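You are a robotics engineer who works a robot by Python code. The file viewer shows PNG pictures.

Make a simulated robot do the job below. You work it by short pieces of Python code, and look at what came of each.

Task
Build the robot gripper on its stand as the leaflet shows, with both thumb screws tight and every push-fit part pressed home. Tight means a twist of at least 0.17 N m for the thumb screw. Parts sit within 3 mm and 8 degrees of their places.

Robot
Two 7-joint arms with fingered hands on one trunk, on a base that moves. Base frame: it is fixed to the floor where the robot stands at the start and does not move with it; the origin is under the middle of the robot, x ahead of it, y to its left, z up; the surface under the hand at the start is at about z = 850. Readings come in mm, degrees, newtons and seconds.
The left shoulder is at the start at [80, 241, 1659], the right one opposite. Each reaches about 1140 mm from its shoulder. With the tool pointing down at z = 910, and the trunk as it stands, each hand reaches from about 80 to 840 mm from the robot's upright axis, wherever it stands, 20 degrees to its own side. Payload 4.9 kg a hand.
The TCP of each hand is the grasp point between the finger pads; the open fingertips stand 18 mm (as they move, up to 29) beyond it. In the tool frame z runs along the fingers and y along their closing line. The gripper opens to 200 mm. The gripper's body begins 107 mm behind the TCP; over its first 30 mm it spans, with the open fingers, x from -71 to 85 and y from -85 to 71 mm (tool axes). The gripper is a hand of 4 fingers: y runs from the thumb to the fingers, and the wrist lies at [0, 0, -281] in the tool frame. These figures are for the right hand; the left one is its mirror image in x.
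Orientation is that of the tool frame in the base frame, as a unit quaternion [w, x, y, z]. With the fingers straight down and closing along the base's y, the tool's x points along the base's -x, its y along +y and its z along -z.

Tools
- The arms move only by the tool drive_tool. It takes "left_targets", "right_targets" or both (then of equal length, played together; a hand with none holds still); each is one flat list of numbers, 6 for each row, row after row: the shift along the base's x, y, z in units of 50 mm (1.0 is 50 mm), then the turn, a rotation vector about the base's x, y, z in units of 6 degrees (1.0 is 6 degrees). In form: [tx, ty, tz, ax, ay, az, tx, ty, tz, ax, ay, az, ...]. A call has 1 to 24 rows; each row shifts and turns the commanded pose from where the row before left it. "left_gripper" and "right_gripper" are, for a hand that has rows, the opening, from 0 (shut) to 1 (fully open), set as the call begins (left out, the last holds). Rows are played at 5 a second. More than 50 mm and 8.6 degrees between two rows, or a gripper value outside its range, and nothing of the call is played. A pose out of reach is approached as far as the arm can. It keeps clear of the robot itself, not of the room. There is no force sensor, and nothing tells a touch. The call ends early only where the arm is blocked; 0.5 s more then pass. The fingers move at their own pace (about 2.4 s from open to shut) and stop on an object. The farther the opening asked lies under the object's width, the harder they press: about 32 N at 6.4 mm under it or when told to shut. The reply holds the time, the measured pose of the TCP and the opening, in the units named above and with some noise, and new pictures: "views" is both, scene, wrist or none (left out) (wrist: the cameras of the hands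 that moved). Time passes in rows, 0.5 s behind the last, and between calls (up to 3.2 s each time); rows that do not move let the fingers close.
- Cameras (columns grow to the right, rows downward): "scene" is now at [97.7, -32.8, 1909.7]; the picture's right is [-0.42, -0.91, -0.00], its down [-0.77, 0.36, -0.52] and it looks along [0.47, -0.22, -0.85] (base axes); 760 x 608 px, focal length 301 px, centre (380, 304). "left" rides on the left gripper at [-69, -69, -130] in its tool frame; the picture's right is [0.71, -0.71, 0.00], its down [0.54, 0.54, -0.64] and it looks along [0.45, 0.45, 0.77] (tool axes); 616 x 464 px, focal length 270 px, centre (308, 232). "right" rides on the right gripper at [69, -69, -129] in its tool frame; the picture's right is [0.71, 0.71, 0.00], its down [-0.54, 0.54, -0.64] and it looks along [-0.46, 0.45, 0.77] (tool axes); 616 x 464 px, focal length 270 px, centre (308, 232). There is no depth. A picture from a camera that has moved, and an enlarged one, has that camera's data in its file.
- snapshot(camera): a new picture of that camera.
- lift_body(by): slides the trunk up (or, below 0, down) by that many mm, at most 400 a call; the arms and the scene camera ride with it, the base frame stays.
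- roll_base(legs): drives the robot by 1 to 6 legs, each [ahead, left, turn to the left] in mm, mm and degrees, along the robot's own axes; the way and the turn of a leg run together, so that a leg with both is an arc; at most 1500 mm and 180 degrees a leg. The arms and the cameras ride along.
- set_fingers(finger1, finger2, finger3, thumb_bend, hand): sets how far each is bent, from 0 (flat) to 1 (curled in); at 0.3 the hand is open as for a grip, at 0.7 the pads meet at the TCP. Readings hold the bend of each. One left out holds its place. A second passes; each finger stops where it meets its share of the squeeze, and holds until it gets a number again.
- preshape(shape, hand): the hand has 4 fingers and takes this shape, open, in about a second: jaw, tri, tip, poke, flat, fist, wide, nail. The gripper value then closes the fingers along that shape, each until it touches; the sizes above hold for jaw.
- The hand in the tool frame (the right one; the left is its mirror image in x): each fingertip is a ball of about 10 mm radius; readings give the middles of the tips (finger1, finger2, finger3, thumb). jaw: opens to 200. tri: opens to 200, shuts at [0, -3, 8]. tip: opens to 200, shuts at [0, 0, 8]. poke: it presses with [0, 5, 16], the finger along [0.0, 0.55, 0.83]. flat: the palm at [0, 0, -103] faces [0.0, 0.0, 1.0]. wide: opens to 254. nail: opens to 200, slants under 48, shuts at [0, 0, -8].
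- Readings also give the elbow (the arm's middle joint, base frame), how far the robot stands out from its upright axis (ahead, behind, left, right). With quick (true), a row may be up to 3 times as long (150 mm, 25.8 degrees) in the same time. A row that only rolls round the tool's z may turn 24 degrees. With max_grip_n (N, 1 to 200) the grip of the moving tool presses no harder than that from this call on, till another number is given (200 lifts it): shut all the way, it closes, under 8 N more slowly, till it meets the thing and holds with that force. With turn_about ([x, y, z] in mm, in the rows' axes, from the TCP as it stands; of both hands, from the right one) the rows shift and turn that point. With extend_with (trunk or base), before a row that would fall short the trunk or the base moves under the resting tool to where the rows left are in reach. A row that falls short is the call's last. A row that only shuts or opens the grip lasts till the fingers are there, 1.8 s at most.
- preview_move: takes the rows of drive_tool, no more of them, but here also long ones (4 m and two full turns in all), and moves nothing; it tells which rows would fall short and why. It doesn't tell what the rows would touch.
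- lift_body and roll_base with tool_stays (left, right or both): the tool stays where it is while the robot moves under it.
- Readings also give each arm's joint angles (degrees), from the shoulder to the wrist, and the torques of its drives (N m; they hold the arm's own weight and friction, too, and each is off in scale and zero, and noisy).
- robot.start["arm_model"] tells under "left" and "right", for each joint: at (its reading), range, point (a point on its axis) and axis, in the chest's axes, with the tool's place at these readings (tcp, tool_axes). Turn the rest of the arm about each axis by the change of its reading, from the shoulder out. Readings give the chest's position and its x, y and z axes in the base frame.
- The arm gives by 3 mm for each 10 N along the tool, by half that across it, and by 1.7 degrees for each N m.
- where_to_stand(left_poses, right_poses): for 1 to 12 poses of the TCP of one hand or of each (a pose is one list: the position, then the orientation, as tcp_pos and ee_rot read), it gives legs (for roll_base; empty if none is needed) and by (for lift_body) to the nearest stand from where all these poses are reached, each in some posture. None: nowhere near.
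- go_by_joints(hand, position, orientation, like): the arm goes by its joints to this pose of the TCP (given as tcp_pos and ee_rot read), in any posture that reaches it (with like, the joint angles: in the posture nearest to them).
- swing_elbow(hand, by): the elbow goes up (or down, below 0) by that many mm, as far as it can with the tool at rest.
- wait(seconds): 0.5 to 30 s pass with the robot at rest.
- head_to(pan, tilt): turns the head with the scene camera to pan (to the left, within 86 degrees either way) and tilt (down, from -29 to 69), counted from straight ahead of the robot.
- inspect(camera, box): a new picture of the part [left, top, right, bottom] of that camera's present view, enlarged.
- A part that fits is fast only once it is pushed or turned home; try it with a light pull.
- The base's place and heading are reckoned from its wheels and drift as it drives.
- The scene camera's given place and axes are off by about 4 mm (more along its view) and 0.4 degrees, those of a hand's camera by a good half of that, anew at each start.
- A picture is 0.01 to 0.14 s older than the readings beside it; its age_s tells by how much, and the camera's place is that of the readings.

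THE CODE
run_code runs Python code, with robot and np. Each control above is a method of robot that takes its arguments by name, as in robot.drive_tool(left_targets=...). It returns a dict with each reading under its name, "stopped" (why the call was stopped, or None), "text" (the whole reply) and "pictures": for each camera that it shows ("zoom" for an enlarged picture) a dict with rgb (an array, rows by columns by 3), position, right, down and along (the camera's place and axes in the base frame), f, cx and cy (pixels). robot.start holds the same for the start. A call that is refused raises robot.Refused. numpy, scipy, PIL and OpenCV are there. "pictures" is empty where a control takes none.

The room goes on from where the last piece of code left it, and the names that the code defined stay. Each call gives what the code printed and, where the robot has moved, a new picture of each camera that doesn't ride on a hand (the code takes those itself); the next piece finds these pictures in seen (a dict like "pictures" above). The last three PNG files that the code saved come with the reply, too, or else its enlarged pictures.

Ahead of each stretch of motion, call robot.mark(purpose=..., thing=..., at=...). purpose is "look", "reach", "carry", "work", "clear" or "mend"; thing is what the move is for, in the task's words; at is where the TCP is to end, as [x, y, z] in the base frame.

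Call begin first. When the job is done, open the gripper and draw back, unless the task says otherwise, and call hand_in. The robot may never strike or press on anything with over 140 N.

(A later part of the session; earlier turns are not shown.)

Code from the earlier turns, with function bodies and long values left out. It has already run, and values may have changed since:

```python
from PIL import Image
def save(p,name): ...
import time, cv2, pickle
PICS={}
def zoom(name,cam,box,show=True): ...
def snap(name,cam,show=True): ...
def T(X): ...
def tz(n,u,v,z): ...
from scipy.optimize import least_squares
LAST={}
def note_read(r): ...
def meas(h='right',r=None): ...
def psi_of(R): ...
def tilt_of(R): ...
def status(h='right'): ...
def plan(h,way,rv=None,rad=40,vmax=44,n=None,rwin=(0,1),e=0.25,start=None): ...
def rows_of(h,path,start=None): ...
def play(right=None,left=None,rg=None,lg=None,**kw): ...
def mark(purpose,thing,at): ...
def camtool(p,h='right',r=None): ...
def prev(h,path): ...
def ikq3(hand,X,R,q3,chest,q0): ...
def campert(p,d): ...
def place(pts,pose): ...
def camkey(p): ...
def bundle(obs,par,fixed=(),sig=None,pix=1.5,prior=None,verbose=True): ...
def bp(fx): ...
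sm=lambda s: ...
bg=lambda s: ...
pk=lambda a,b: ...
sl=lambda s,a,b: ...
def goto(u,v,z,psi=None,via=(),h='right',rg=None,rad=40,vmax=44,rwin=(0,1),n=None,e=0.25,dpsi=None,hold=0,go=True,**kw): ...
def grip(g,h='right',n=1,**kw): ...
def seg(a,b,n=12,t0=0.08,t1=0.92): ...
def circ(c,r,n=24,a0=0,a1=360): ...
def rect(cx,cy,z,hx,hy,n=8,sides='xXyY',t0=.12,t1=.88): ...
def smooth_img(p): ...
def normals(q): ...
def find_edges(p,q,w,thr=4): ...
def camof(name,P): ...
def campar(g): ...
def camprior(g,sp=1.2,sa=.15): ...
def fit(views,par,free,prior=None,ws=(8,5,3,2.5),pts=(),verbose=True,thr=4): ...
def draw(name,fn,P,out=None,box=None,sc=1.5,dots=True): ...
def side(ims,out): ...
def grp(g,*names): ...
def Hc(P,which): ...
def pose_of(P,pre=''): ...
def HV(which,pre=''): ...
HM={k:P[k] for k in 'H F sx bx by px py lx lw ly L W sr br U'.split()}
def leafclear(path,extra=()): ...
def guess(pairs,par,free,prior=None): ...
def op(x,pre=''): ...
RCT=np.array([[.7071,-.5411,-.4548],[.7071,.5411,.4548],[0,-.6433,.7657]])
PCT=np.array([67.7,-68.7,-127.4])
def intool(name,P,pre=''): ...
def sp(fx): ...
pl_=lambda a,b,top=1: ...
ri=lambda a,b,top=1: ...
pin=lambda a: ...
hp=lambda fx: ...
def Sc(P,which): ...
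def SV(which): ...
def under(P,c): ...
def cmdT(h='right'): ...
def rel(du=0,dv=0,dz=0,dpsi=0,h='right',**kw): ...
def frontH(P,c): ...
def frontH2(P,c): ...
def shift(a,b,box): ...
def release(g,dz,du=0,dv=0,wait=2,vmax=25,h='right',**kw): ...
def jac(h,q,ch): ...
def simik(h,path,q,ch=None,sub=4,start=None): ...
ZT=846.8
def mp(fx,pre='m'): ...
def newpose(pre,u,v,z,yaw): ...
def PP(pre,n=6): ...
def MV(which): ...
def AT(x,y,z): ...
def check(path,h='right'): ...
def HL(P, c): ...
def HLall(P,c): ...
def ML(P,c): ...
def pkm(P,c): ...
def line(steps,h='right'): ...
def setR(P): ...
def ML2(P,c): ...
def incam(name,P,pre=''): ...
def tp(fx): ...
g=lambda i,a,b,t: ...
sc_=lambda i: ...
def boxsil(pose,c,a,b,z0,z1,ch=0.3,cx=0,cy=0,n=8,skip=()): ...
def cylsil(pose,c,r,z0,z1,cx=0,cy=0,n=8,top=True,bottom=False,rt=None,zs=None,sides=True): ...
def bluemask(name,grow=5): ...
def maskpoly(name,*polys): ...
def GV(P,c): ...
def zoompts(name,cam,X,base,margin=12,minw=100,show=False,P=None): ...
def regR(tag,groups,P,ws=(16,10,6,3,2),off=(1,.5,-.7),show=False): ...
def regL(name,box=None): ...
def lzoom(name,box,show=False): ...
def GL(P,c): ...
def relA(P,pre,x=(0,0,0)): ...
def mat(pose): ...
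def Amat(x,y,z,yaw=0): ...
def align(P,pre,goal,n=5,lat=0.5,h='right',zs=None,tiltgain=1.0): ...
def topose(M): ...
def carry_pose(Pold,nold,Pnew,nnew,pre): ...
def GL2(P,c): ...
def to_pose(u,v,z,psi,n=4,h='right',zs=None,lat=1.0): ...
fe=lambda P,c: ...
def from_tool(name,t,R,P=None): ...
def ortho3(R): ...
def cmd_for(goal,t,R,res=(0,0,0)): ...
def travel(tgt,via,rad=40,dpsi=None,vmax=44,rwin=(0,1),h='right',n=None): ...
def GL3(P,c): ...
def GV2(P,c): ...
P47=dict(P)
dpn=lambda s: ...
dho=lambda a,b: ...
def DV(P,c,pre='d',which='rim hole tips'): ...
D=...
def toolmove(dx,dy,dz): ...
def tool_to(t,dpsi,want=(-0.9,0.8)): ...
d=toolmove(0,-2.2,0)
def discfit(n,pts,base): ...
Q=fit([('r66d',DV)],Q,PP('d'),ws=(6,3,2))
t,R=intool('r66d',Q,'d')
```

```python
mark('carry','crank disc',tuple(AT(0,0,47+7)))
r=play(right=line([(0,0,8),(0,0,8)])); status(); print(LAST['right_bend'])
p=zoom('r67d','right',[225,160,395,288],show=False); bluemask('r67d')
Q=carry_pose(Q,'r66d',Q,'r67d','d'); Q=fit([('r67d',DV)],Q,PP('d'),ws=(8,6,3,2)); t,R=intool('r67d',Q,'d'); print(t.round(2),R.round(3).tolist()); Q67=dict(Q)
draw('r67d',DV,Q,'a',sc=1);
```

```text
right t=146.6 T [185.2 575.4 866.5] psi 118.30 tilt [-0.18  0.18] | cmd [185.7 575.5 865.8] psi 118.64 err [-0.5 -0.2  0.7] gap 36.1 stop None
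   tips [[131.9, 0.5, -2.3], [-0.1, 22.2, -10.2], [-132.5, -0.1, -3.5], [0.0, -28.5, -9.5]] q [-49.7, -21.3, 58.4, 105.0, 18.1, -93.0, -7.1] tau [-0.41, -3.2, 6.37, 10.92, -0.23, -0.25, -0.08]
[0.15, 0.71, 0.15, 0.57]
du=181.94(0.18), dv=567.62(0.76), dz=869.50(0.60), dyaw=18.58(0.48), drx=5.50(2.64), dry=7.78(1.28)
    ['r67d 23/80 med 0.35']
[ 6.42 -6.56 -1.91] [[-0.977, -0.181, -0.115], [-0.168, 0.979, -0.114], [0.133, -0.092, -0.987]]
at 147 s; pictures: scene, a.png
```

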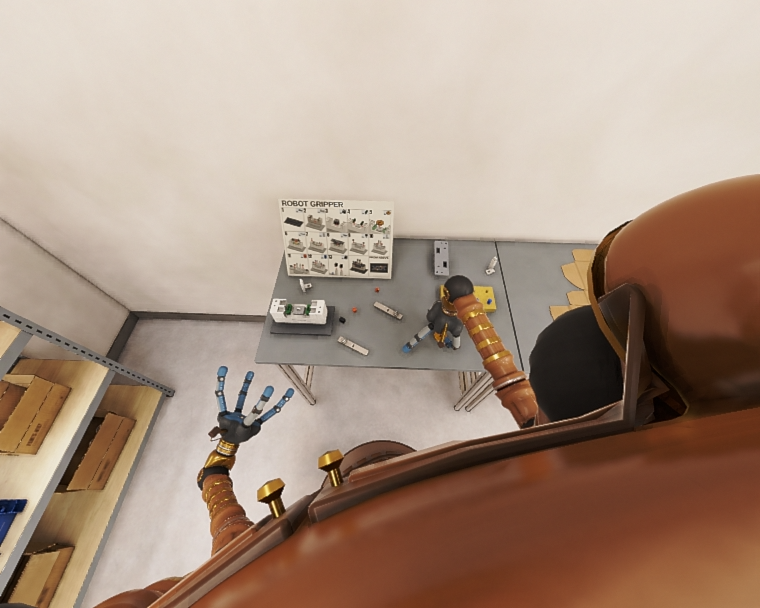

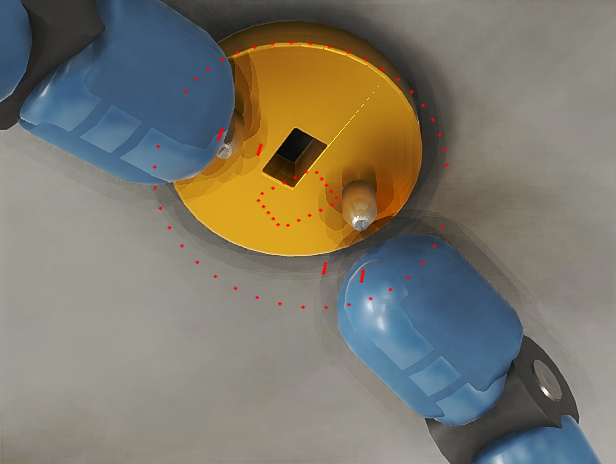

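```python
mark('mend','crank disc',(185.7,575.5,849.8))
r=grip(0.255,n=2,max_grip_n=16); status(); print(LAST['right_bend'])
p=zoom('r68d','right',[225,145,395,273],show=False); bluemask('r68d')
Q=discfit('r67d',[(361,224),(224,152),(297,127),(293,188)],dict(D,du=184,dv=576,dyaw=41))
Q=fit([('r68d',DV)],Q,PP('d',4),ws=(8,5,3,2)); t,R=intool('r68d',Q,'d'); print(t)
draw('r68d',DV,Q,'a',sc=1);
```

```text
right t=147.8 T [185.2 575.4 866.4] psi 118.30 tilt [-0.11  0.03] | cmd [185.7 575.5 865.8] psi 118.64 err [-0.5 -0.2  0.6] gap 49.3 stop None
   tips [[146.1, 0.3, -12.9], [-0.2, 34.9, -6.4], [-145.8, 0.3, -13.1], [-0.5, -34.8, -6.2]] q [-49.7, -21.3, 58.4, 104.9, 18.1, -93.0, -7.1] tau [-0.09, -3.89, 6.2, 11.09, -0.16, -0.2, -0.05]
[0.0, 0.64, 0.0, 0.55]
guess {'du': 185.75, 'dv': 574.8, 'dyaw': 39.86} rms 1.14
du=185.73(0.06), dv=574.49(0.15), dz=847.28(0.22), dyaw=40.33(0.48)
    ['r67d 61/80 med 0.21']
du=185.55(0.05), dv=574.77(0.14), dz=847.36(0.22), dyaw=40.59(0.39)
    ['r68d 75/80 med 0.24']
[-0.28825287 -2.02142239 20.22304847]
at 148 s; pictures: scene, a.png
```

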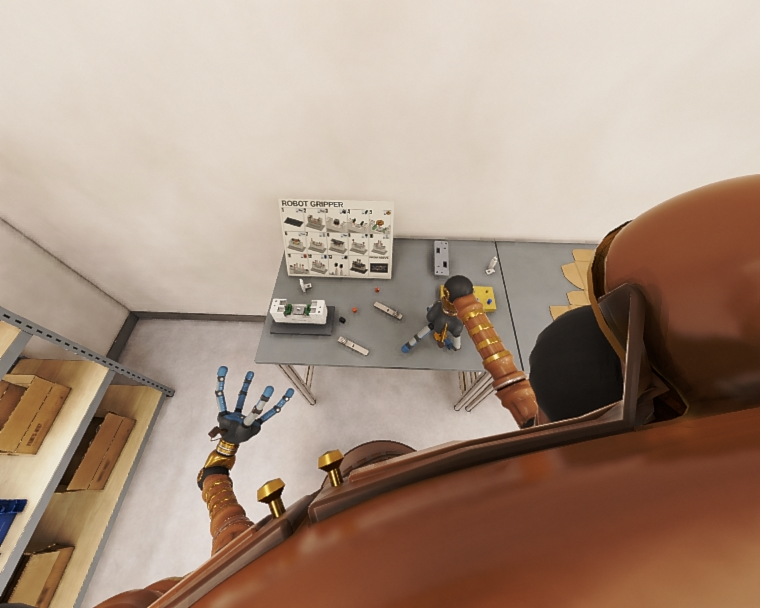

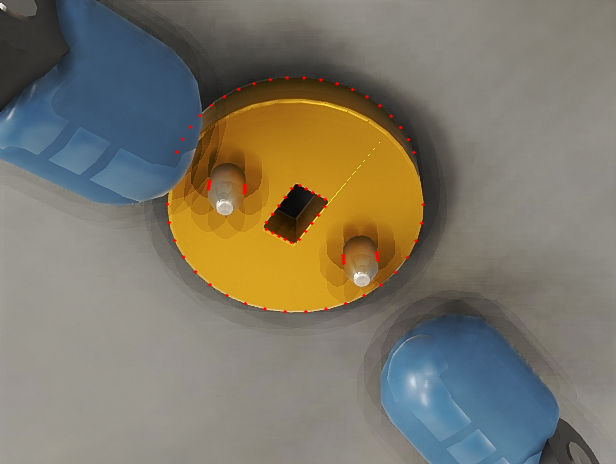

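```python
d=toolmove(.5,-1.0,0); r=play(right=line([(d[0],d[1],-3),(0,0,-6),(0,0,-4.5),(0,0,-2.3)])); status()
r=grip(0.19,n=4,max_grip_n=16); status(); print(LAST['right_bend'])
p=zoom('r69d','right',[225,160,395,288],show=False); bluemask('r69d')
Q=fit([('r69d',DV)],Q,PP('d',4),ws=(10,6,3,2)); Q=fit([('r69d',DV)],Q,PP('d'),ws=(3,2)); t,R=intool('r69d',Q,'d'); print(t)
draw('r69d',DV,Q,'a',sc=1);
```

```text
right t=149.1 T [185.6 574.6 852.4] psi 118.30 tilt [-0.18  0.18] | cmd [185.7 574.4 850. ] psi 118.64 err [-0.2  0.2  2.4] gap 49.5 stop None
   tips [[146.1, 0.3, -12.9], [0.2, 35.4, -7.3], [-145.8, 0.3, -13.1], [-0.2, -34.1, -8.2]] q [-49.3, -21.3, 57.5, 103.2, 17.9, -90.9, -7.2] tau [0.36, -4.45, 4.52, 8.75, 0.03, -0.29, 0.01]
right t=150.4 T [185.6 574.4 852. ] psi 118.30 tilt [-0.08  0.14] | cmd [185.7 574.4 850. ] psi 118.64 err [-0.2 -0.1  2. ] gap 39.0 stop None
   tips [[137.1, 0.6, -6.2], [-0.3, 26.4, -8.4], [-137.2, 0.3, -5.4], [-0.3, -30.4, -9.3]] q [-49.4, -21.2, 57.5, 103.1, 17.8, -91.0, -7.2] tau [0.37, -4.07, 5.13, 9.35, 0.05, -0.25, -0.05]
[0.11, 0.7, 0.11, 0.56]
du=187.80(0.12), dv=581.49(0.30), dz=838.10(0.48), dyaw=50.33(0.96)
    ['r69d 27/80 med 0.46']
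du=187.22(0.15), dv=579.30(0.53), dz=840.85(0.61), dyaw=47.78(0.86), drx=-2.38(1.30), dry=2.75(0.67)
    ['r69d 30/80 med 0.49']
[-5.79278054  3.95696709 11.67634867]
at 150 s; pictures: scene, a.png
```

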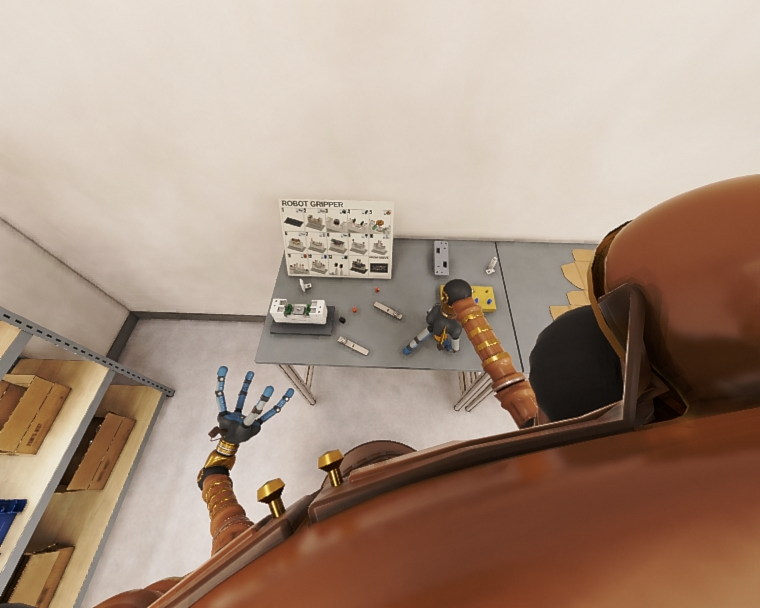

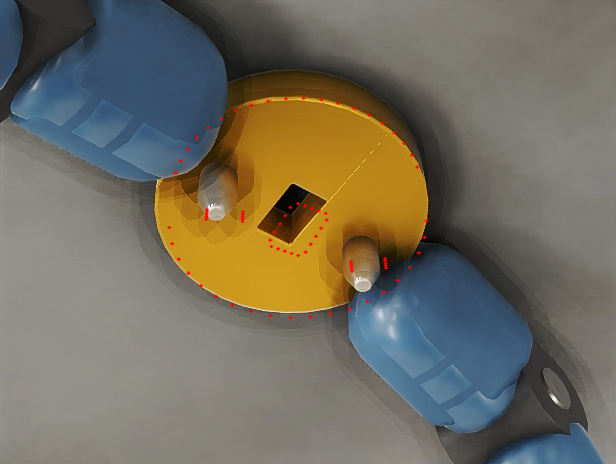

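```python
Q=discfit('r69d',[(363,284),(215,212),(294,183),(292,245)],dict(D,du=185,dv=574,dyaw=41)); Q=fit([('r69d',DV)],Q,PP('d'),ws=(3,2)); print(intool('r69d',Q,'d')[0])
r=play(right=line([(0,0,1.5),(0,0,1.5),(0,0,2),(0,0,2.5)])); status(); print(LAST['right_bend'])
p=zoom('r70d','right',[225,160,395,288],show=False); bluemask('r70d')
print(shift('r69d','r70d',(250,170,340,260)))
save(p,'a.png')
```

```text
guess {'du': 185.85, 'dv': 571.87, 'dyaw': 40.73} rms 0.91
du=186.01(0.05), dv=571.93(0.14), dz=846.71(0.20), dyaw=40.76(0.35)
    ['r69d 66/80 med 0.24']
du=185.98(0.08), dv=571.72(0.22), dz=846.95(0.28), dyaw=40.62(0.35), drx=-0.57(0.40), dry=0.15(0.33)
    ['r69d 67/80 med 0.21']
[-1.10226525 -2.1040902   5.55970208]
right t=151.7 T [184.5 574.6 858.1] psi 118.30 tilt [-0.11  0.03] | cmd [185.7 574.4 857.5] psi 118.64 err [-1.2  0.2  0.6] gap 38.0 stop None
   tips [[130.2, -0.3, -1.1], [-0.7, 27.2, -8.2], [-130.6, -0.4, -1.6], [-0.3, -30.4, -9.3]] q [-50.1, -21.6, 58.0, 104.0, 18.3, -91.8, -6.7] tau [-0.15, -3.34, 5.84, 10.7, -0.14, -0.11, -0.01]
[0.16, 0.69, 0.16, 0.57]
[  1.36 -23.89   0.99]
at 152 s; pictures: scene, a.png
```

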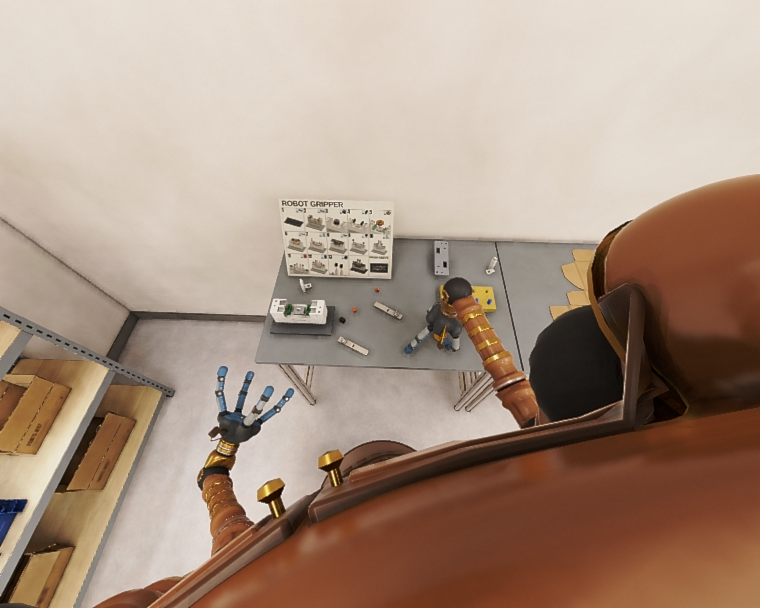

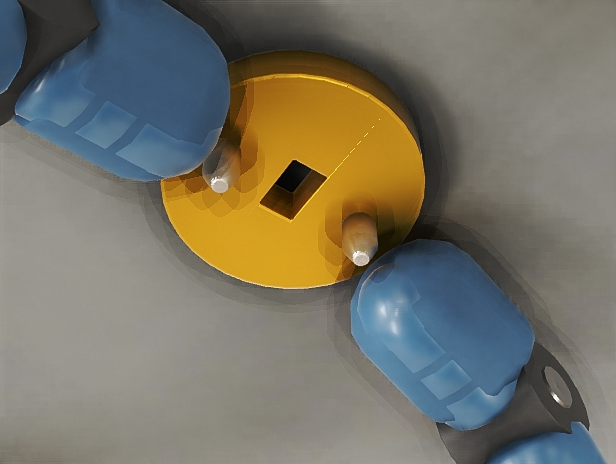

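```python
def tipmask(n):
    h=cv2.cvtColor(PICS[n]['rgb'],cv2.COLOR_RGB2HSV); m=((h[...,0]>92)&(h[...,0]<115)&(h[...,1]>25)).astype(np.uint8)
    return cv2.morphologyEx(cv2.morphologyEx(m,cv2.MORPH_OPEN,np.ones((3,3),np.uint8)),cv2.MORPH_CLOSE,np.ones((9,9),np.uint8))
def rays_tool(n,q):
    p=PICS[n]; d=np.c_[(q[:,0]-p['cx'])/p['f'],(q[:,1]-p['cy'])/p['f'],np.ones(len(q))]@RCT.T; return d/np.linalg.norm(d,axis=1)[:,None]
def tipball(n,seed,dirv,x0=-1,span=62):
    m=tipmask(n); cs,_=cv2.findContours(m,cv2.RETR_EXTERNAL,cv2.CHAIN_APPROX_NONE); c=[c for c in cs if cv2.pointPolygonTest(c,seed,False)>0][0][:,0,:]+.5
    v=c-np.array(seed); a=np.degrees(np.arctan2(v[:,1],v[:,0])); k=(np.abs((a-dirv+180)%360-180)<span)&(np.linalg.norm(v,axis=1)<110); d=rays_tool(n,c[k])
    f=lambda x:np.linalg.norm(np.cross(np.array([x0,x[0],x[1]])-PCT,d),axis=1)-x[2]
    s=least_squares(f,[0,10,10]); return s.x.round(1),round(float(np.sqrt((s.fun**2).mean())),2)
for n,a,b,rd in [('r65d',((438,322),-130),((140,85),25),'nail 35.7,-7.3 / -33.7,-6.2'),('r69d',((410,305),-130),((160,115),25),'26.4,-8.4 / -30.4,-9.3'),('r70d',((410,305),-130),((160,115),25),'27.2,-8.2 / -30.4,-9.3'),
                 ('r57d',((460,365),-120),((115,65),10),'tip 37.1,7.9/-38,8.1'),('r58d',((440,345),-120),((150,85),10),'31.4,8/-30.4,7'),('r25g',((415,385),-120),((180,160),10),'26.2,8.1/-25.2,8.4')]:
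    print(n,rd,'| f2',tipball(n,*a),'thumb',tipball(n,*b,span=50))
Image.fromarray(cv2.resize(PICS['l30']['rgb'][0:230,60:340],None,fx=3,fy=3,interpolation=cv2.INTER_CUBIC)).save('a.png')
```

```text
r65d nail 35.7,-7.3 / -33.7,-6.2 | f2 (array([-491. ,  149.3,  509.5]), 0.01) thumb (array([36.7, 24.5, 54.8]), 1.12)
r69d 26.4,-8.4 / -30.4,-9.3 | f2 (array([-678.9,  259.6,  725.8]), 0.01) thumb (array([39.6, 18.2, 52.9]), 1.15)
r70d 27.2,-8.2 / -30.4,-9.3 | f2 (array([-387.5,   54.6,  373.5]), 0.01) thumb (array([39.1, 17.3, 52.3]), 1.26)
r57d tip 37.1,7.9/-38,8.1 | f2 (array([-316.5,   14.4,  293.6]), 0.02) thumb (array([12.1, 61.7, 34.2]), 1.59)
r58d 31.4,8/-30.4,7 | f2 (array([-306.2,   -1.7,  277.4]), 0.02) thumb (array([20.6, 69.2, 33.7]), 1.68)
r25g 26.2,8.1/-25.2,8.4 | f2 (array([-293.2,  -19.7,  258.3]), 0.02) thumb (array([25.2, 77.5, 30.8]), 1.9)
at 152 s; pictures: a.png
```

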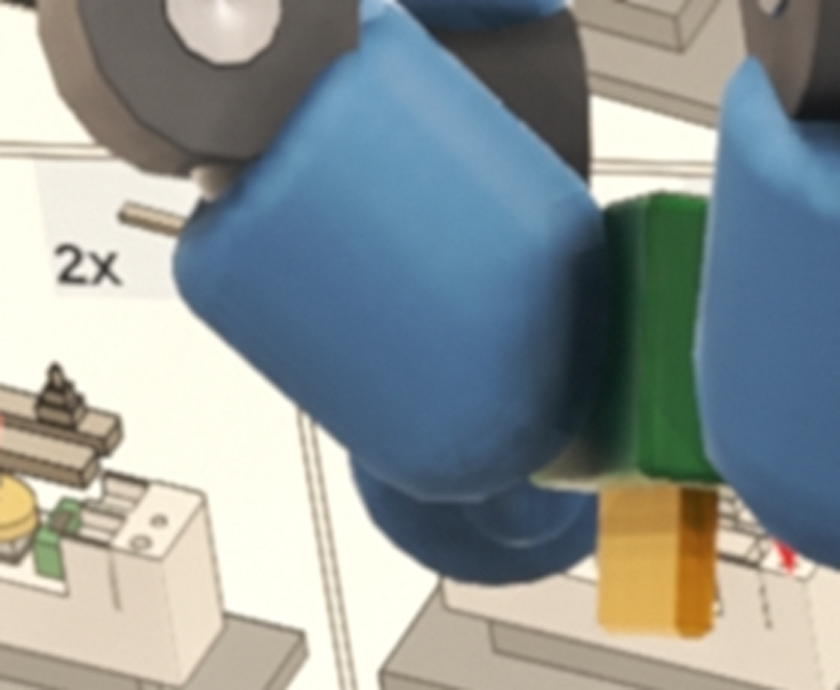

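```python
def tipball(n,seed,dirv,x0=-1,span=62):
    m=tipmask(n); cs,_=cv2.findContours(m,cv2.RETR_EXTERNAL,cv2.CHAIN_APPROX_NONE); c=[c for c in cs if cv2.pointPolygonTest(c,seed,False)>0][0][:,0,:]+.5
    v=c-np.array(seed); a=np.degrees(np.arctan2(v[:,1],v[:,0])); k=(np.abs((a-dirv+180)%360-180)<span)&(np.linalg.norm(v,axis=1)<100); d=rays_tool(n,c[k])
    def cd(x): return rays_tool(n,np.array([x[:2]]))[0]
    f=lambda x:(np.arccos(d@cd(x))-x[2])*1000
    s=least_squares(f,[seed[0],seed[1],.06],x_scale=[10,10,.01]); u=cd(s.x); Dd=(x0-PCT[0])/u[0]
    return (PCT+u*Dd)[1:].round(1),round(Dd*np.sin(s.x[2]),1),round(float(np.sqrt((s.fun**2).mean())),1)
for n,a,b,rd in [('r65d',((438,322),-130),((140,85),25),'nail 35.7,-7.3 / -33.7,-6.2'),('r69d',((410,305),-130),((160,115),25),'26.4,-8.4 / -30.4,-9.3'),('r70d',((410,305),-130),((160,115),25),'27.2,-8.2 / -30.4,-9.3'),
                 ('r57d',((460,365),-120),((115,65),10),'tip 37.1,7.9/-38,8.1'),('r58d',((440,345),-120),((150,85),10),'31.4,8/-30.4,7'),('r25g',((415,385),-120),((180,160),10),'26.2,8.1/-25.2,8.4')]:
    print(n,rd,'| f2',tipball(n,*a,span=80),'thumb',tipball(n,*b,span=65))
```

```text
r65d nail 35.7,-7.3 / -33.7,-6.2 | f2 (array([42.6, -1.3]), np.float64(16.0), 2.6) thumb (array([-39.3,   0. ]), np.float64(13.9), 1.0)
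r69d 26.4,-8.4 / -30.4,-9.3 | f2 (array([38.5, -6.4]), np.float64(20.1), 3.2) thumb (array([-34.8,  -1.9]), np.float64(13.9), 1.5)
r70d 27.2,-8.2 / -30.4,-9.3 | f2 (array([32.2, -0.8]), np.float64(14.1), 0.8) thumb (array([-33.9,  -1.3]), np.float64(13.5), 1.2)
r57d tip 37.1,7.9/-38,8.1 | f2 (array([42.9, 12.5]), np.float64(14.1), 1.1) thumb (array([-39.1,  17. ]), np.float64(11.1), 0.9)
r58d 31.4,8/-30.4,7 | f2 (array([38.2, 12.5]), np.float64(14.5), 1.6) thumb (array([-33.1,  16.7]), np.float64(11.7), 0.7)
r25g 26.2,8.1/-25.2,8.4 | f2 (array([32.1, 13.8]), np.float64(13.8), 0.9) thumb (array([-27.9,  14.5]), np.float64(12.2), 0.4)
at 152 s; pictures: none, as the robot has not moved
```

```python
r=play(right=line([(0,0,8),(0,0,10),(0,0,7)]),rg=0.3,max_grip_n=200)
r=note_read(robot.preshape(shape='tip',hand='right'))
r=grip(0.27,n=2); status(); print(LAST['right_bend'])
p=zoom('r71d','right',[235,135,385,248],show=False); bluemask('r71d')
Q=fit([('r71d',DV)],dict(D,du=186,dv=572.5,dyaw=40.7),PP('d',4),ws=(8,5,3,2)); t,R=intool('r71d',Q,'d'); print(t)
draw('r71d',DV,Q,'a',sc=1);
```

```text
right t=157.2 T [184.8 575.4 884. ] psi 118.30 tilt [-0.11  0.03] | cmd [185.7 574.4 882.5] psi 118.64 err [-0.9  1.   1.5] gap 53.3 stop None
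   tips [[146.2, -0.3, -13.5], [-0.7, 35.9, 7.8], [-143.0, 0.1, -9.4], [0.3, -37.4, 8.9]] q [-49.8, -21.6, 58.8, 107.3, 18.5, -95.1, -6.6] tau [0.01, -3.74, 6.07, 11.16, -0.15, -0.22, -0.04]
[0.0, 0.59, 0.0, 0.59]
du=186.01(0.16), dv=571.42(0.39), dz=846.38(0.73), dyaw=40.16(0.64)
    ['r71d 26/80 med 0.25']
[-1.66653551 -4.23627675 37.53030817]
at 157 s; pictures: scene, a.png
```

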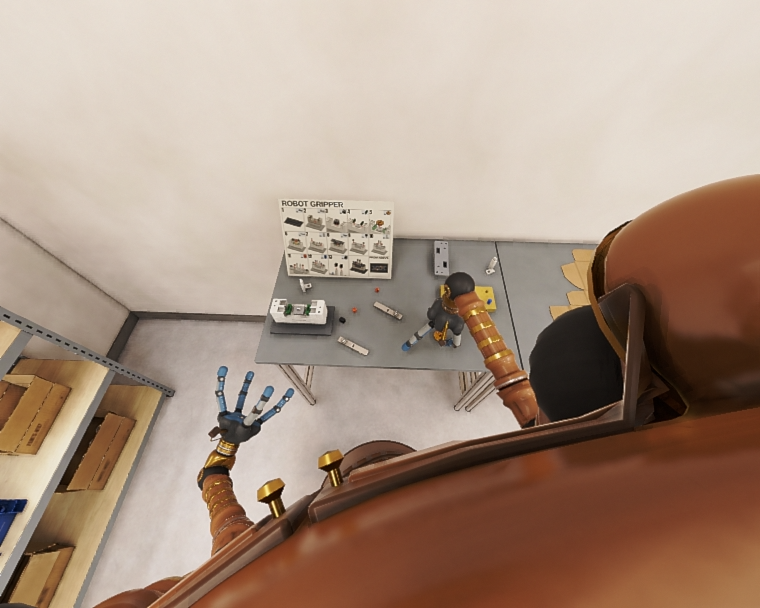

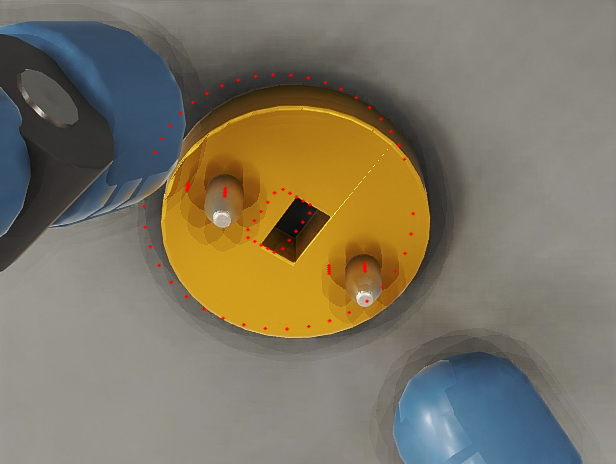

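```python
Q=discfit('r71d',[(364,298),(221,219),(298,196),(295,263)],dict(D,du=185,dv=574,dyaw=41)); t,R=intool('r71d',Q,'d'); print(t)
d=tool_to(t,0,(-.9,.5)); r=play(right=line([(d[0],d[1],-3),(0,0,-6),(0,0,-4.5),(0,0,-2.3),(0,0,-1.2)])); status()
r=grip(0.0,n=4); status(); print(LAST['right_bend'])
p=zoom('r72d','right',[235,150,385,263],show=False); bluemask('r72d')
Q=fit([('r72d',DV)],Q,PP('d',4),ws=(12,8,5,3,2)); Q=fit([('r72d',DV)],Q,PP('d'),ws=(3,2)); t,R=intool('r72d',Q,'d'); print(t)
draw('r72d',DV,Q,'a',sc=1);
```

```text
guess {'du': 183.78, 'dv': 573.51, 'dyaw': 39.89} rms 0.96
du=183.74(0.05), dv=573.49(0.13), dz=847.19(0.22), dyaw=39.90(0.34)
    ['r71d 75/80 med 0.23']
[-0.64335933 -1.33530629 36.73021977]
right t=158.7 T [185.  573.4 869. ] psi 118.30 tilt [0. 0.] | cmd [186.4 572.7 865.5] psi 118.64 err [-1.4  0.7  3.5] gap 54.2 stop None
   tips [[146.2, -0.3, -13.5], [-0.7, 35.9, 7.8], [-140.3, -0.3, -9.3], [0.3, -37.4, 8.9]] q [-49.5, -21.6, 58.0, 105.5, 18.2, -93.3, -6.8] tau [-0.69, -3.49, 4.68, 7.83, -0.08, 0.02, -0.03]
right t=160.0 T [184.9 573.  868.5] psi 118.30 tilt [ 0.11 -0.03] | cmd [186.4 572.7 865.5] psi 118.64 err [-1.5  0.3  3. ] gap 39.3 stop None
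   tips [[142.4, -0.6, -11.4], [-0.1, 27.5, 7.7], [-140.3, -0.3, -9.3], [-0.3, -27.1, 6.6]] q [-49.5, -21.6, 57.9, 105.4, 18.2, -93.3, -6.7] tau [0.39, -3.9, 4.65, 8.66, -0.07, 0.07, -0.02]
[0.0, 0.63, 0.0, 0.62]
du=184.56(0.05), dv=572.23(0.14), dz=846.55(0.22), dyaw=40.22(0.32)
    ['r72d 64/80 med 0.23']
du=184.56(0.09), dv=572.34(0.23), dz=846.42(0.32), dyaw=40.25(0.33), drx=0.27(0.41), dry=-0.03(0.37)
    ['r72d 62/80 med 0.20']
[-1.2064215   0.78379792 22.80919636]
at 160 s; pictures: scene, a.png
```

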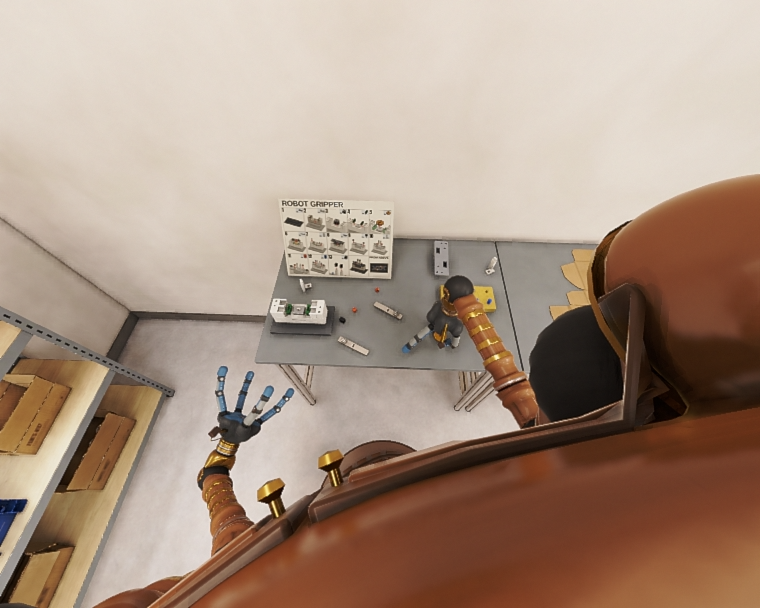

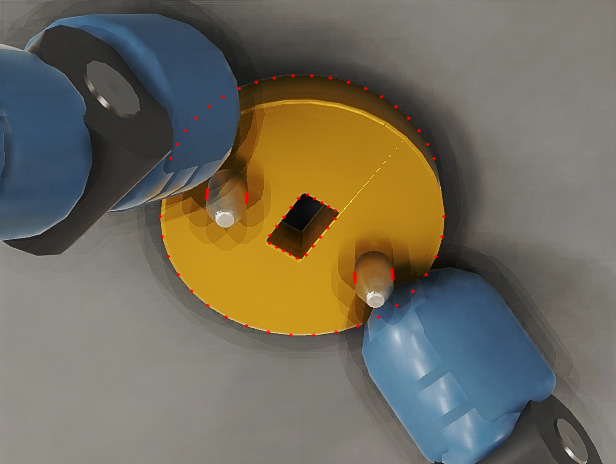

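```python
r=play(right=line([(0,0,2),(0,0,2.5),(0,0,3),(0,0,3.5)])); status(); print(LAST['right_bend'])
p=zoom('r73d','right',[235,150,385,263],show=False); bluemask('r73d')
print(shift('r72d','r73d',(255,180,350,275)))
save(p,'a.png')
```

```text
right t=161.3 T [185.5 573.9 875.8] psi 118.30 tilt [-0.11  0.03] | cmd [186.4 572.7 876.5] psi 118.64 err [-0.9  1.2 -0.7] gap 36.4 stop None
   tips [[129.4, 0.0, -0.7], [-0.7, 20.6, 5.1], [-136.2, 0.2, -4.8], [-0.4, -23.3, 6.5]] q [-49.1, -21.9, 57.8, 106.7, 18.5, -94.2, -6.6] tau [-0.28, -3.15, 6.56, 11.27, -0.19, -0.16, -0.07]
[0.17, 0.67, 0.12, 0.63]
[-20.75 -26.58   0.87]
at 161 s; pictures: scene, a.png
```

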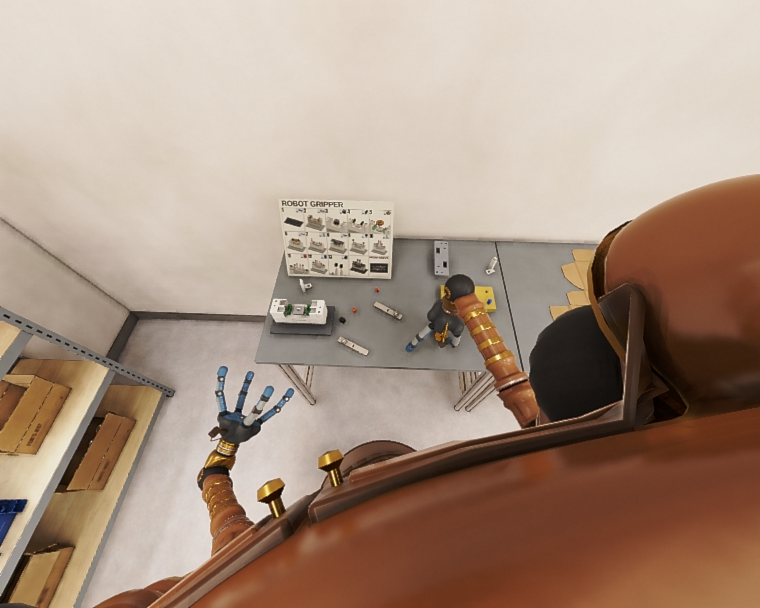

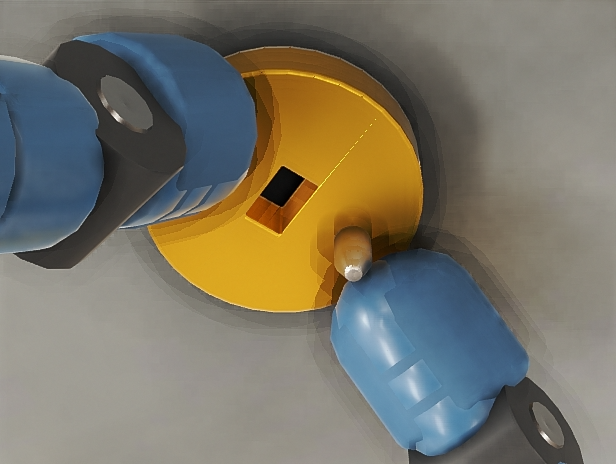

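```python
Q=guess([('r73d',353,273,dpn(1)),('r73d',283,166,dho(-1,-1)),('r73d',318,185,dho(-1,1)),('r73d',281,236,dho(1,1)),('r73d',245,215,dho(1,-1))],dict(D,du=185,dv=573,dyaw=40),['du','dv','dyaw'])
Q=fit([('r73d',DV)],Q,PP('d'),ws=(6,4,3,2)); t,R=intool('r73d',Q,'d'); print(t)
draw('r73d',DV,Q,'a',sc=1)
p=snap('r73','right')
print([tz('r13',*q,ZT) for q in [(283,0),(245,68),(205,140)]])
```

```text
guess {'du': 187.49, 'dv': 570.83, 'dyaw': 39.18} rms 1.20
du=186.66(0.09), dv=568.42(0.24), dz=850.91(0.36), dyaw=39.78(0.59), drx=1.29(0.61), dry=-0.28(0.47)
    ['r73d 57/80 med 0.28']
[-0.9794686  -3.96202678 24.84119102]
[array([205.9, 452.5, 846.8]), array([254.3, 452.1, 846.8]), array([322.7, 451.7, 846.8])]
at 161 s; pictures: a.png, r73.png
```

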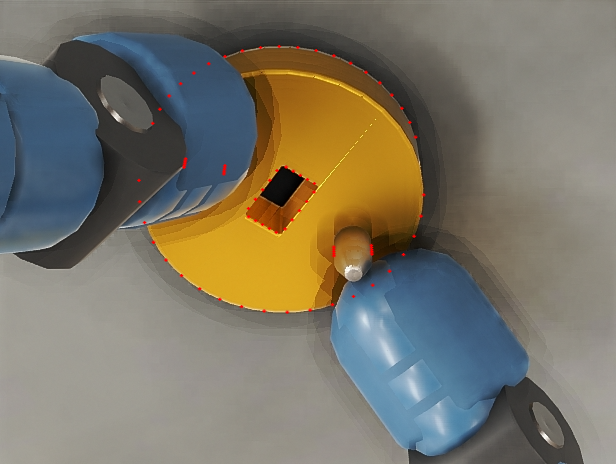

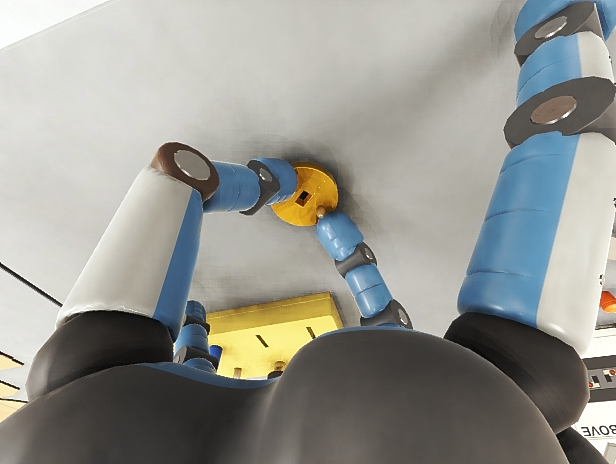

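```python
r=play(right=line([(0,0,1.5),(0,0,1.5),(0,0,1)])); status(); print(LAST['right_bend'])
p=zoom('r74d','right',[235,150,385,263],show=False); bluemask('r74d')
print(shift('r73d','r74d',(255,150,340,250)))
Q=carry_pose(Q,'r73d',Q,'r74d','d'); Q=fit([('r74d',DV)],Q,PP('d'),ws=(8,6,3,2)); t,R=intool('r74d',Q,'d'); print(t.round(2),R.round(3).tolist())
draw('r74d',DV,Q,'a',sc=1);
```

```text
right t=162.4 T [186.1 571.9 880.7] psi 118.30 tilt [-0.11  0.03] | cmd [186.4 572.7 880.5] psi 118.64 err [-0.3 -0.7  0.2] gap 36.4 stop None
   tips [[121.8, -0.2, 3.9], [-0.7, 20.6, 5.1], [-120.9, 0.0, 3.0], [-0.4, -23.3, 6.5]] q [-49.1, -21.8, 58.0, 107.3, 18.5, -94.8, -6.7] tau [-0.08, -3.3, 6.27, 11.25, -0.16, -0.24, -0.03]
[0.22, 0.67, 0.22, 0.63]
[-0.41 -0.41  0.99]
du=187.70(0.09), dv=568.89(0.27), dz=856.03(0.39), dyaw=39.55(0.58), drx=1.25(0.63), dry=-0.16(0.49)
    ['r74d 56/80 med 0.25']
[-0.95 -4.09 24.74] [[-0.981, 0.194, 0.002], [0.194, 0.981, -0.02], [-0.005, -0.019, -1.0]]
at 162 s; pictures: scene, a.png
```

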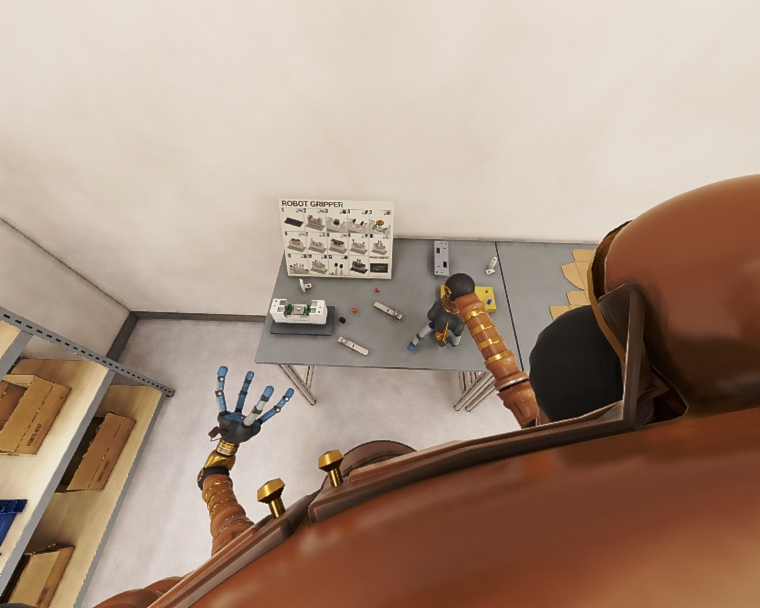

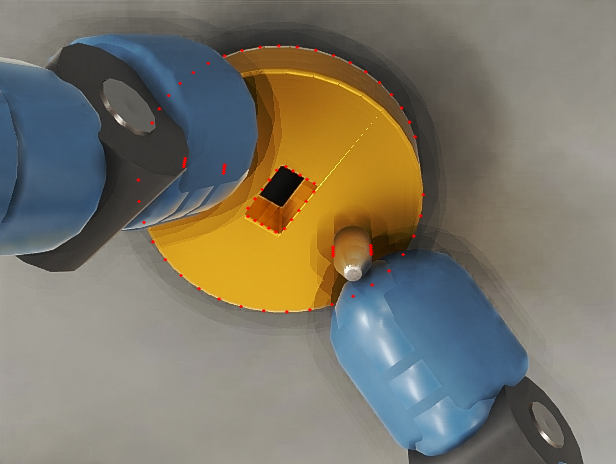

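```python
Q74=dict(Q)
tgt=cmd_for(Amat(0,0,63,0),t,R,res=(0,2,0)); print(T(tgt[0]),psi_of(tgt[1]),tilt_of(tgt[1])); c=T(tgt[0])
path=travel(tgt,[(186,575,925),(40,610,950),(-130,625,990),(c[0],c[1],992)],rad=[35,80,60,22],vmax=36); check(path)
print(prev('right',path))
mark('carry','crank disc',tuple(AT(0,4,47+25)))
r=play(right=path); status(); print(LAST['right_bend'])
p=zoom('r75d','right',[235,150,385,263],show=False); bluemask('r75d'); print(shift('r74d','r75d',(255,150,340,250)))
p=lzoom('l75',[262,105,362,180]); side([PICS['r75d']['rgb'],PICS['l75']['rgb']],'a')
```

```text
[-316.96909764  628.26679641  966.55605147] 78.45010873963548 [-0.31806637 -1.08257374]
rows 20 q end [-52.  39.  56.  70. -31. -95.  39.] min margin [ 50.  45.  81.  35. 133.   5. 133.] max step 5.5 leaf 179.8
every row is in reach
right t=167.4 T [-318.1  626.6  966.4] psi 78.34 tilt [-0.4  -1.28] | cmd [-317.   628.3  966.6] psi 78.45 err [-1.2 -1.7 -0.2] gap 36.5 stop None
   tips [[116.4, -0.4, 7.5], [-0.7, 20.6, 5.1], [-115.5, -0.4, 6.1], [-0.4, -23.3, 6.5]] q [-52.4, 38.8, 57.0, 71.3, -30.9, -94.9, 38.3] tau [-0.56, 27.59, -7.41, 10.37, -0.01, -0.2, -0.07]
[0.26, 0.67, 0.26, 0.63]
[0.69 0.19 0.9 ]
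    left shift [ 0.84 -0.45  1.  ]
at 167 s; pictures: scene, a.png
```

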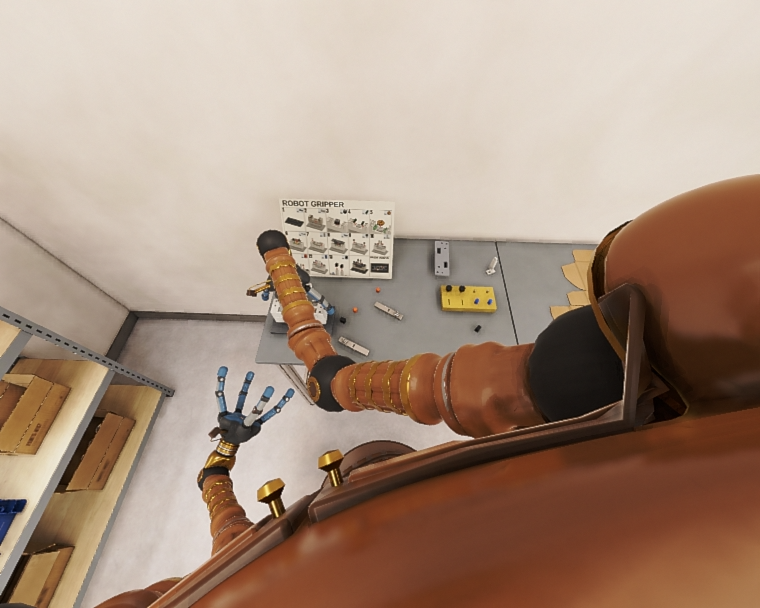

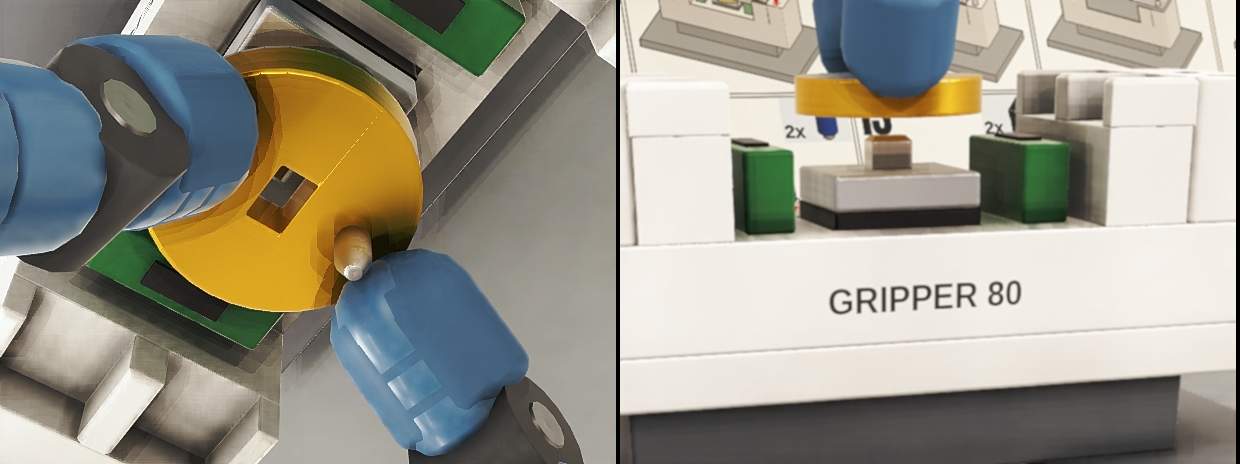

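```python
P=dict(P47); P.update({k:D[k] for k in 'dr dt dp dq ph ha hb pr'.split()}); P.update(HM)
P=regR('r75',['smm bgm','smp bgp'],P,off=(1.5,1,-1.2),show=False); grp('R','r75d'); bluemask('l75',2)
P=carry_pose(Q74,'r74d',P,'r75d','d'); print('carried',relA(P,'d'),[round(P[k],2) for k in PP('d')[3:]])
def DL(P,c): return cylsil(pose_of(P,'d'),c,P['dr'],0.25,P['dt'],n=14,top=False,bottom=True,zs=(.8,P['dt']-.8))+[place(circ((0,0,P['dt']-.2),P['dr']-.2,6,a0,a1),pose_of(P,'d')) for a0,a1 in((150,175),(-20,5))]
P=fit([('r75d',DV),('l75',DL)],P,PP('d')+['dt'],{'dt':(7.8,.2)},ws=(10,6,3,2)); print(relA(P,'d'),intool('r75d',P,'d')[0]); P75=dict(P)
Z=dict(P); Z.update(zip(PP('m'),topose(Amat(0,0,13.1))))
def SH(P,c): return boxsil(pose_of(P,'m'),c,5,3,34,42.2,.3,n=6,skip='b')
Z=fit([('l75',SH)],Z,['mu','mz'],ws=(5,3,2)); print('shaft',relA(Z,'m',(0,0,42.2)))
side([draw('r75d',DV,P,sc=1),draw('l75',lambda Q,c:DL(P,c)+SH(Z,c),P,sc=2.6,box=(160,40,390,200))],'o')
```

```text
R_x=1.01(0.29), R_y=-1.78(0.24), R_z=-0.06(0.25), R_a=-0.13(0.10), R_b=0.09(0.09), R_c=0.02(0.04)
    ['r75_0 40/40 med 0.25', 'r75_1 40/40 med 0.22']
    cam corr T [ 1.13  1.7  -0.06]
carried [-0.5  -1.2  62.54] [-0.47, -0.2, -0.09]
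du=-316.70(0.04), dv=625.11(0.06), dz=939.40(0.11), dyaw=-0.54(0.44), drx=0.42(0.34), dry=-1.25(0.20), dt=8.16(0.11)
    ['r75d 55/80 med 0.25', 'l75 53/58 med 0.71']
[ 0.3  -0.49 60.5 ] [-1.59669305 -3.2006021  26.75847118]
mu=-317.20(0.12), mz=891.91(0.09)
    ['l75 24/24 med 0.75']
shaft [-0.2  -0.   55.21]
at 167 s; pictures: o.png
```

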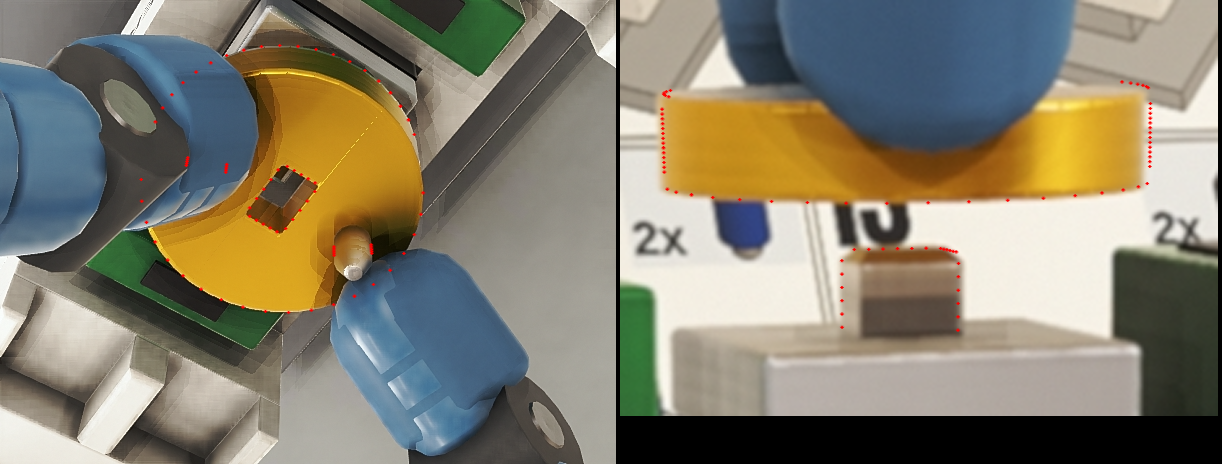

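```python
r=play(right=align(P,'d',Amat(0.05,-0.05,47.0,0),zs=[1.5,3.5,5,6.5,8,10,12,13.5],lat=.2,tiltgain=.5)); status()
p=zoom('r76d','right',[235,150,385,263],show=False); bluemask('r76d'); print(shift('r75d','r76d',(320,220,380,290)))
p=lzoom('l76',[262,105,362,180]); side([PICS['r76d']['rgb'],PICS['l76']['rgb']],'a')
```

```text
align d [ -0.25   0.44 -13.5 ] rot [-0.21  0.63  0.18]
right t=169.5 T [-317.8  628.8  952.9] psi 78.34 tilt [-0.83 -1.09] | cmd [-316.9  628.8  953. ] psi 78.64 err [-0.9 -0.  -0.1] gap 36.5 stop None
   tips [[116.4, -0.4, 7.5], [-0.7, 20.6, 5.1], [-115.5, -0.4, 6.1], [-0.4, -23.3, 6.5]] q [-51.9, 38.4, 57.2, 69.9, -30.2, -93.3, 38.4] tau [-0.56, 26.78, -7.08, 10.25, 0.02, -0.33, -0.07]
[-0.02  0.07  0.99]
    left shift [ 0.53 -0.15  1.  ]
at 169 s; pictures: scene, a.png
```

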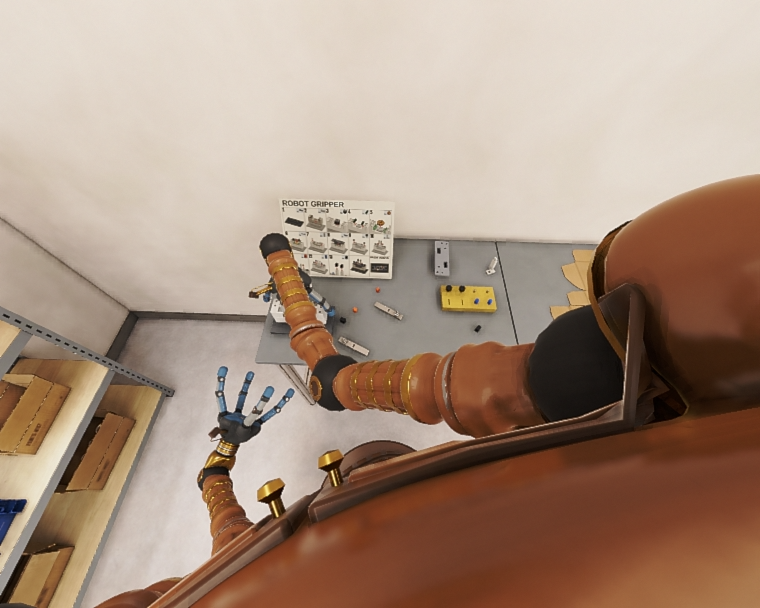

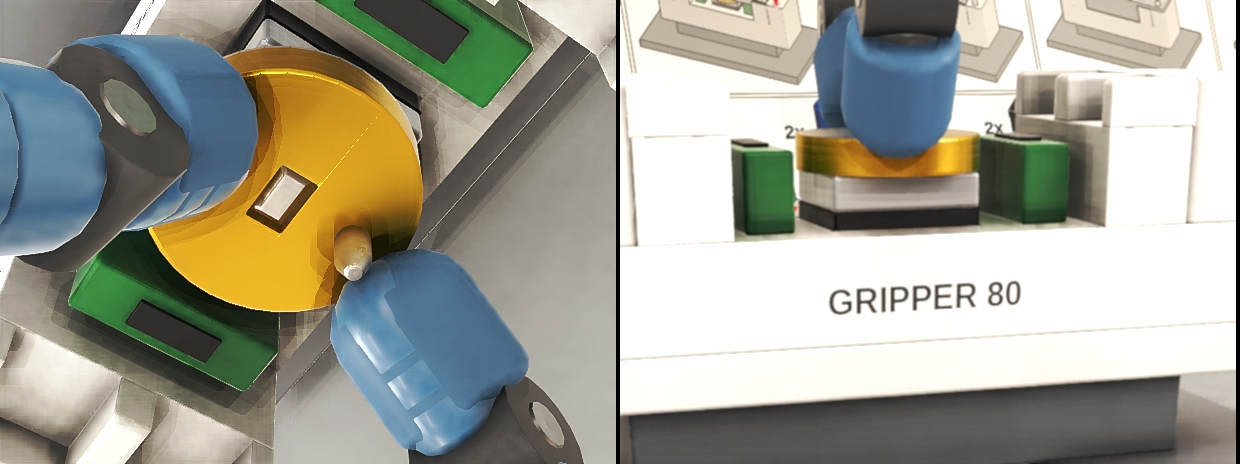

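```python
import inspect as _i
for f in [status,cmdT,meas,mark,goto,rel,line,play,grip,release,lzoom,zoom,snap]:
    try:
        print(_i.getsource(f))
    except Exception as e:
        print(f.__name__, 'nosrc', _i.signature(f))
status()
```

```text
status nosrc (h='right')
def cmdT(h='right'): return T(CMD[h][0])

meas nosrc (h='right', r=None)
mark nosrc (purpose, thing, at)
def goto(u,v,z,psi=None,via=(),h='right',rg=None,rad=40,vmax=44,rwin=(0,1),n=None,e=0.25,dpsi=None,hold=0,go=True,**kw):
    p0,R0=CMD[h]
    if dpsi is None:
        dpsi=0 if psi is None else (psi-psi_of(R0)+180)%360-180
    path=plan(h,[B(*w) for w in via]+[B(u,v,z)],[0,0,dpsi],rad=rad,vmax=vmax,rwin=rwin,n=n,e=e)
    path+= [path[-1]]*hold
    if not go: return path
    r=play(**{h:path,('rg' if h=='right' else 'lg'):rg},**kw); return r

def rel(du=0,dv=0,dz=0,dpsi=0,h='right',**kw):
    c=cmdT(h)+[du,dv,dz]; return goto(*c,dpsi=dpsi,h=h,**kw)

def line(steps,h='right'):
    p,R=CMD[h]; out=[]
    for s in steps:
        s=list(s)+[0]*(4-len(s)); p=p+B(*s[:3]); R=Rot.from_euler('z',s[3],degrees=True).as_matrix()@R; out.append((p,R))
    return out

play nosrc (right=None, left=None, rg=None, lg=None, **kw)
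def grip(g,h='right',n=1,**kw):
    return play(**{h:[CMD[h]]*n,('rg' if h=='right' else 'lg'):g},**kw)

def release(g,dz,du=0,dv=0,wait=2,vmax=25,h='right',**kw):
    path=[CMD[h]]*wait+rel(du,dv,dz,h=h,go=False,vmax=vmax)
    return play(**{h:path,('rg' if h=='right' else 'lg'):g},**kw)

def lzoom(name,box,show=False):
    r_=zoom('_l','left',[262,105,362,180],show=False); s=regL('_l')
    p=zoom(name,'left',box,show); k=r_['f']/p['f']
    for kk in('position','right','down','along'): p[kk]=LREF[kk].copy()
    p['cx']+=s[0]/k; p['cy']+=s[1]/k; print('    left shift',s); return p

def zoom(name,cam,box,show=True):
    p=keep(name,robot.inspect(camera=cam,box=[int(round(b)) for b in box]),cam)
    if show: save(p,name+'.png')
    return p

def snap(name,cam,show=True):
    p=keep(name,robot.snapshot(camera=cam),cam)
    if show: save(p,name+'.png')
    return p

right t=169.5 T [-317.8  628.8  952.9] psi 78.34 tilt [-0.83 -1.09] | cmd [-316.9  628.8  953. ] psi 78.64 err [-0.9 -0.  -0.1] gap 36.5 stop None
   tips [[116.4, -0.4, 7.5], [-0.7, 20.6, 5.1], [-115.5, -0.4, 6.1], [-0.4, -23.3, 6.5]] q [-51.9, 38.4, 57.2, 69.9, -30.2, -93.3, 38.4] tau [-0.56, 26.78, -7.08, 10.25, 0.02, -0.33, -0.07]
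at 169 s; pictures: none, as the robot has not moved
```

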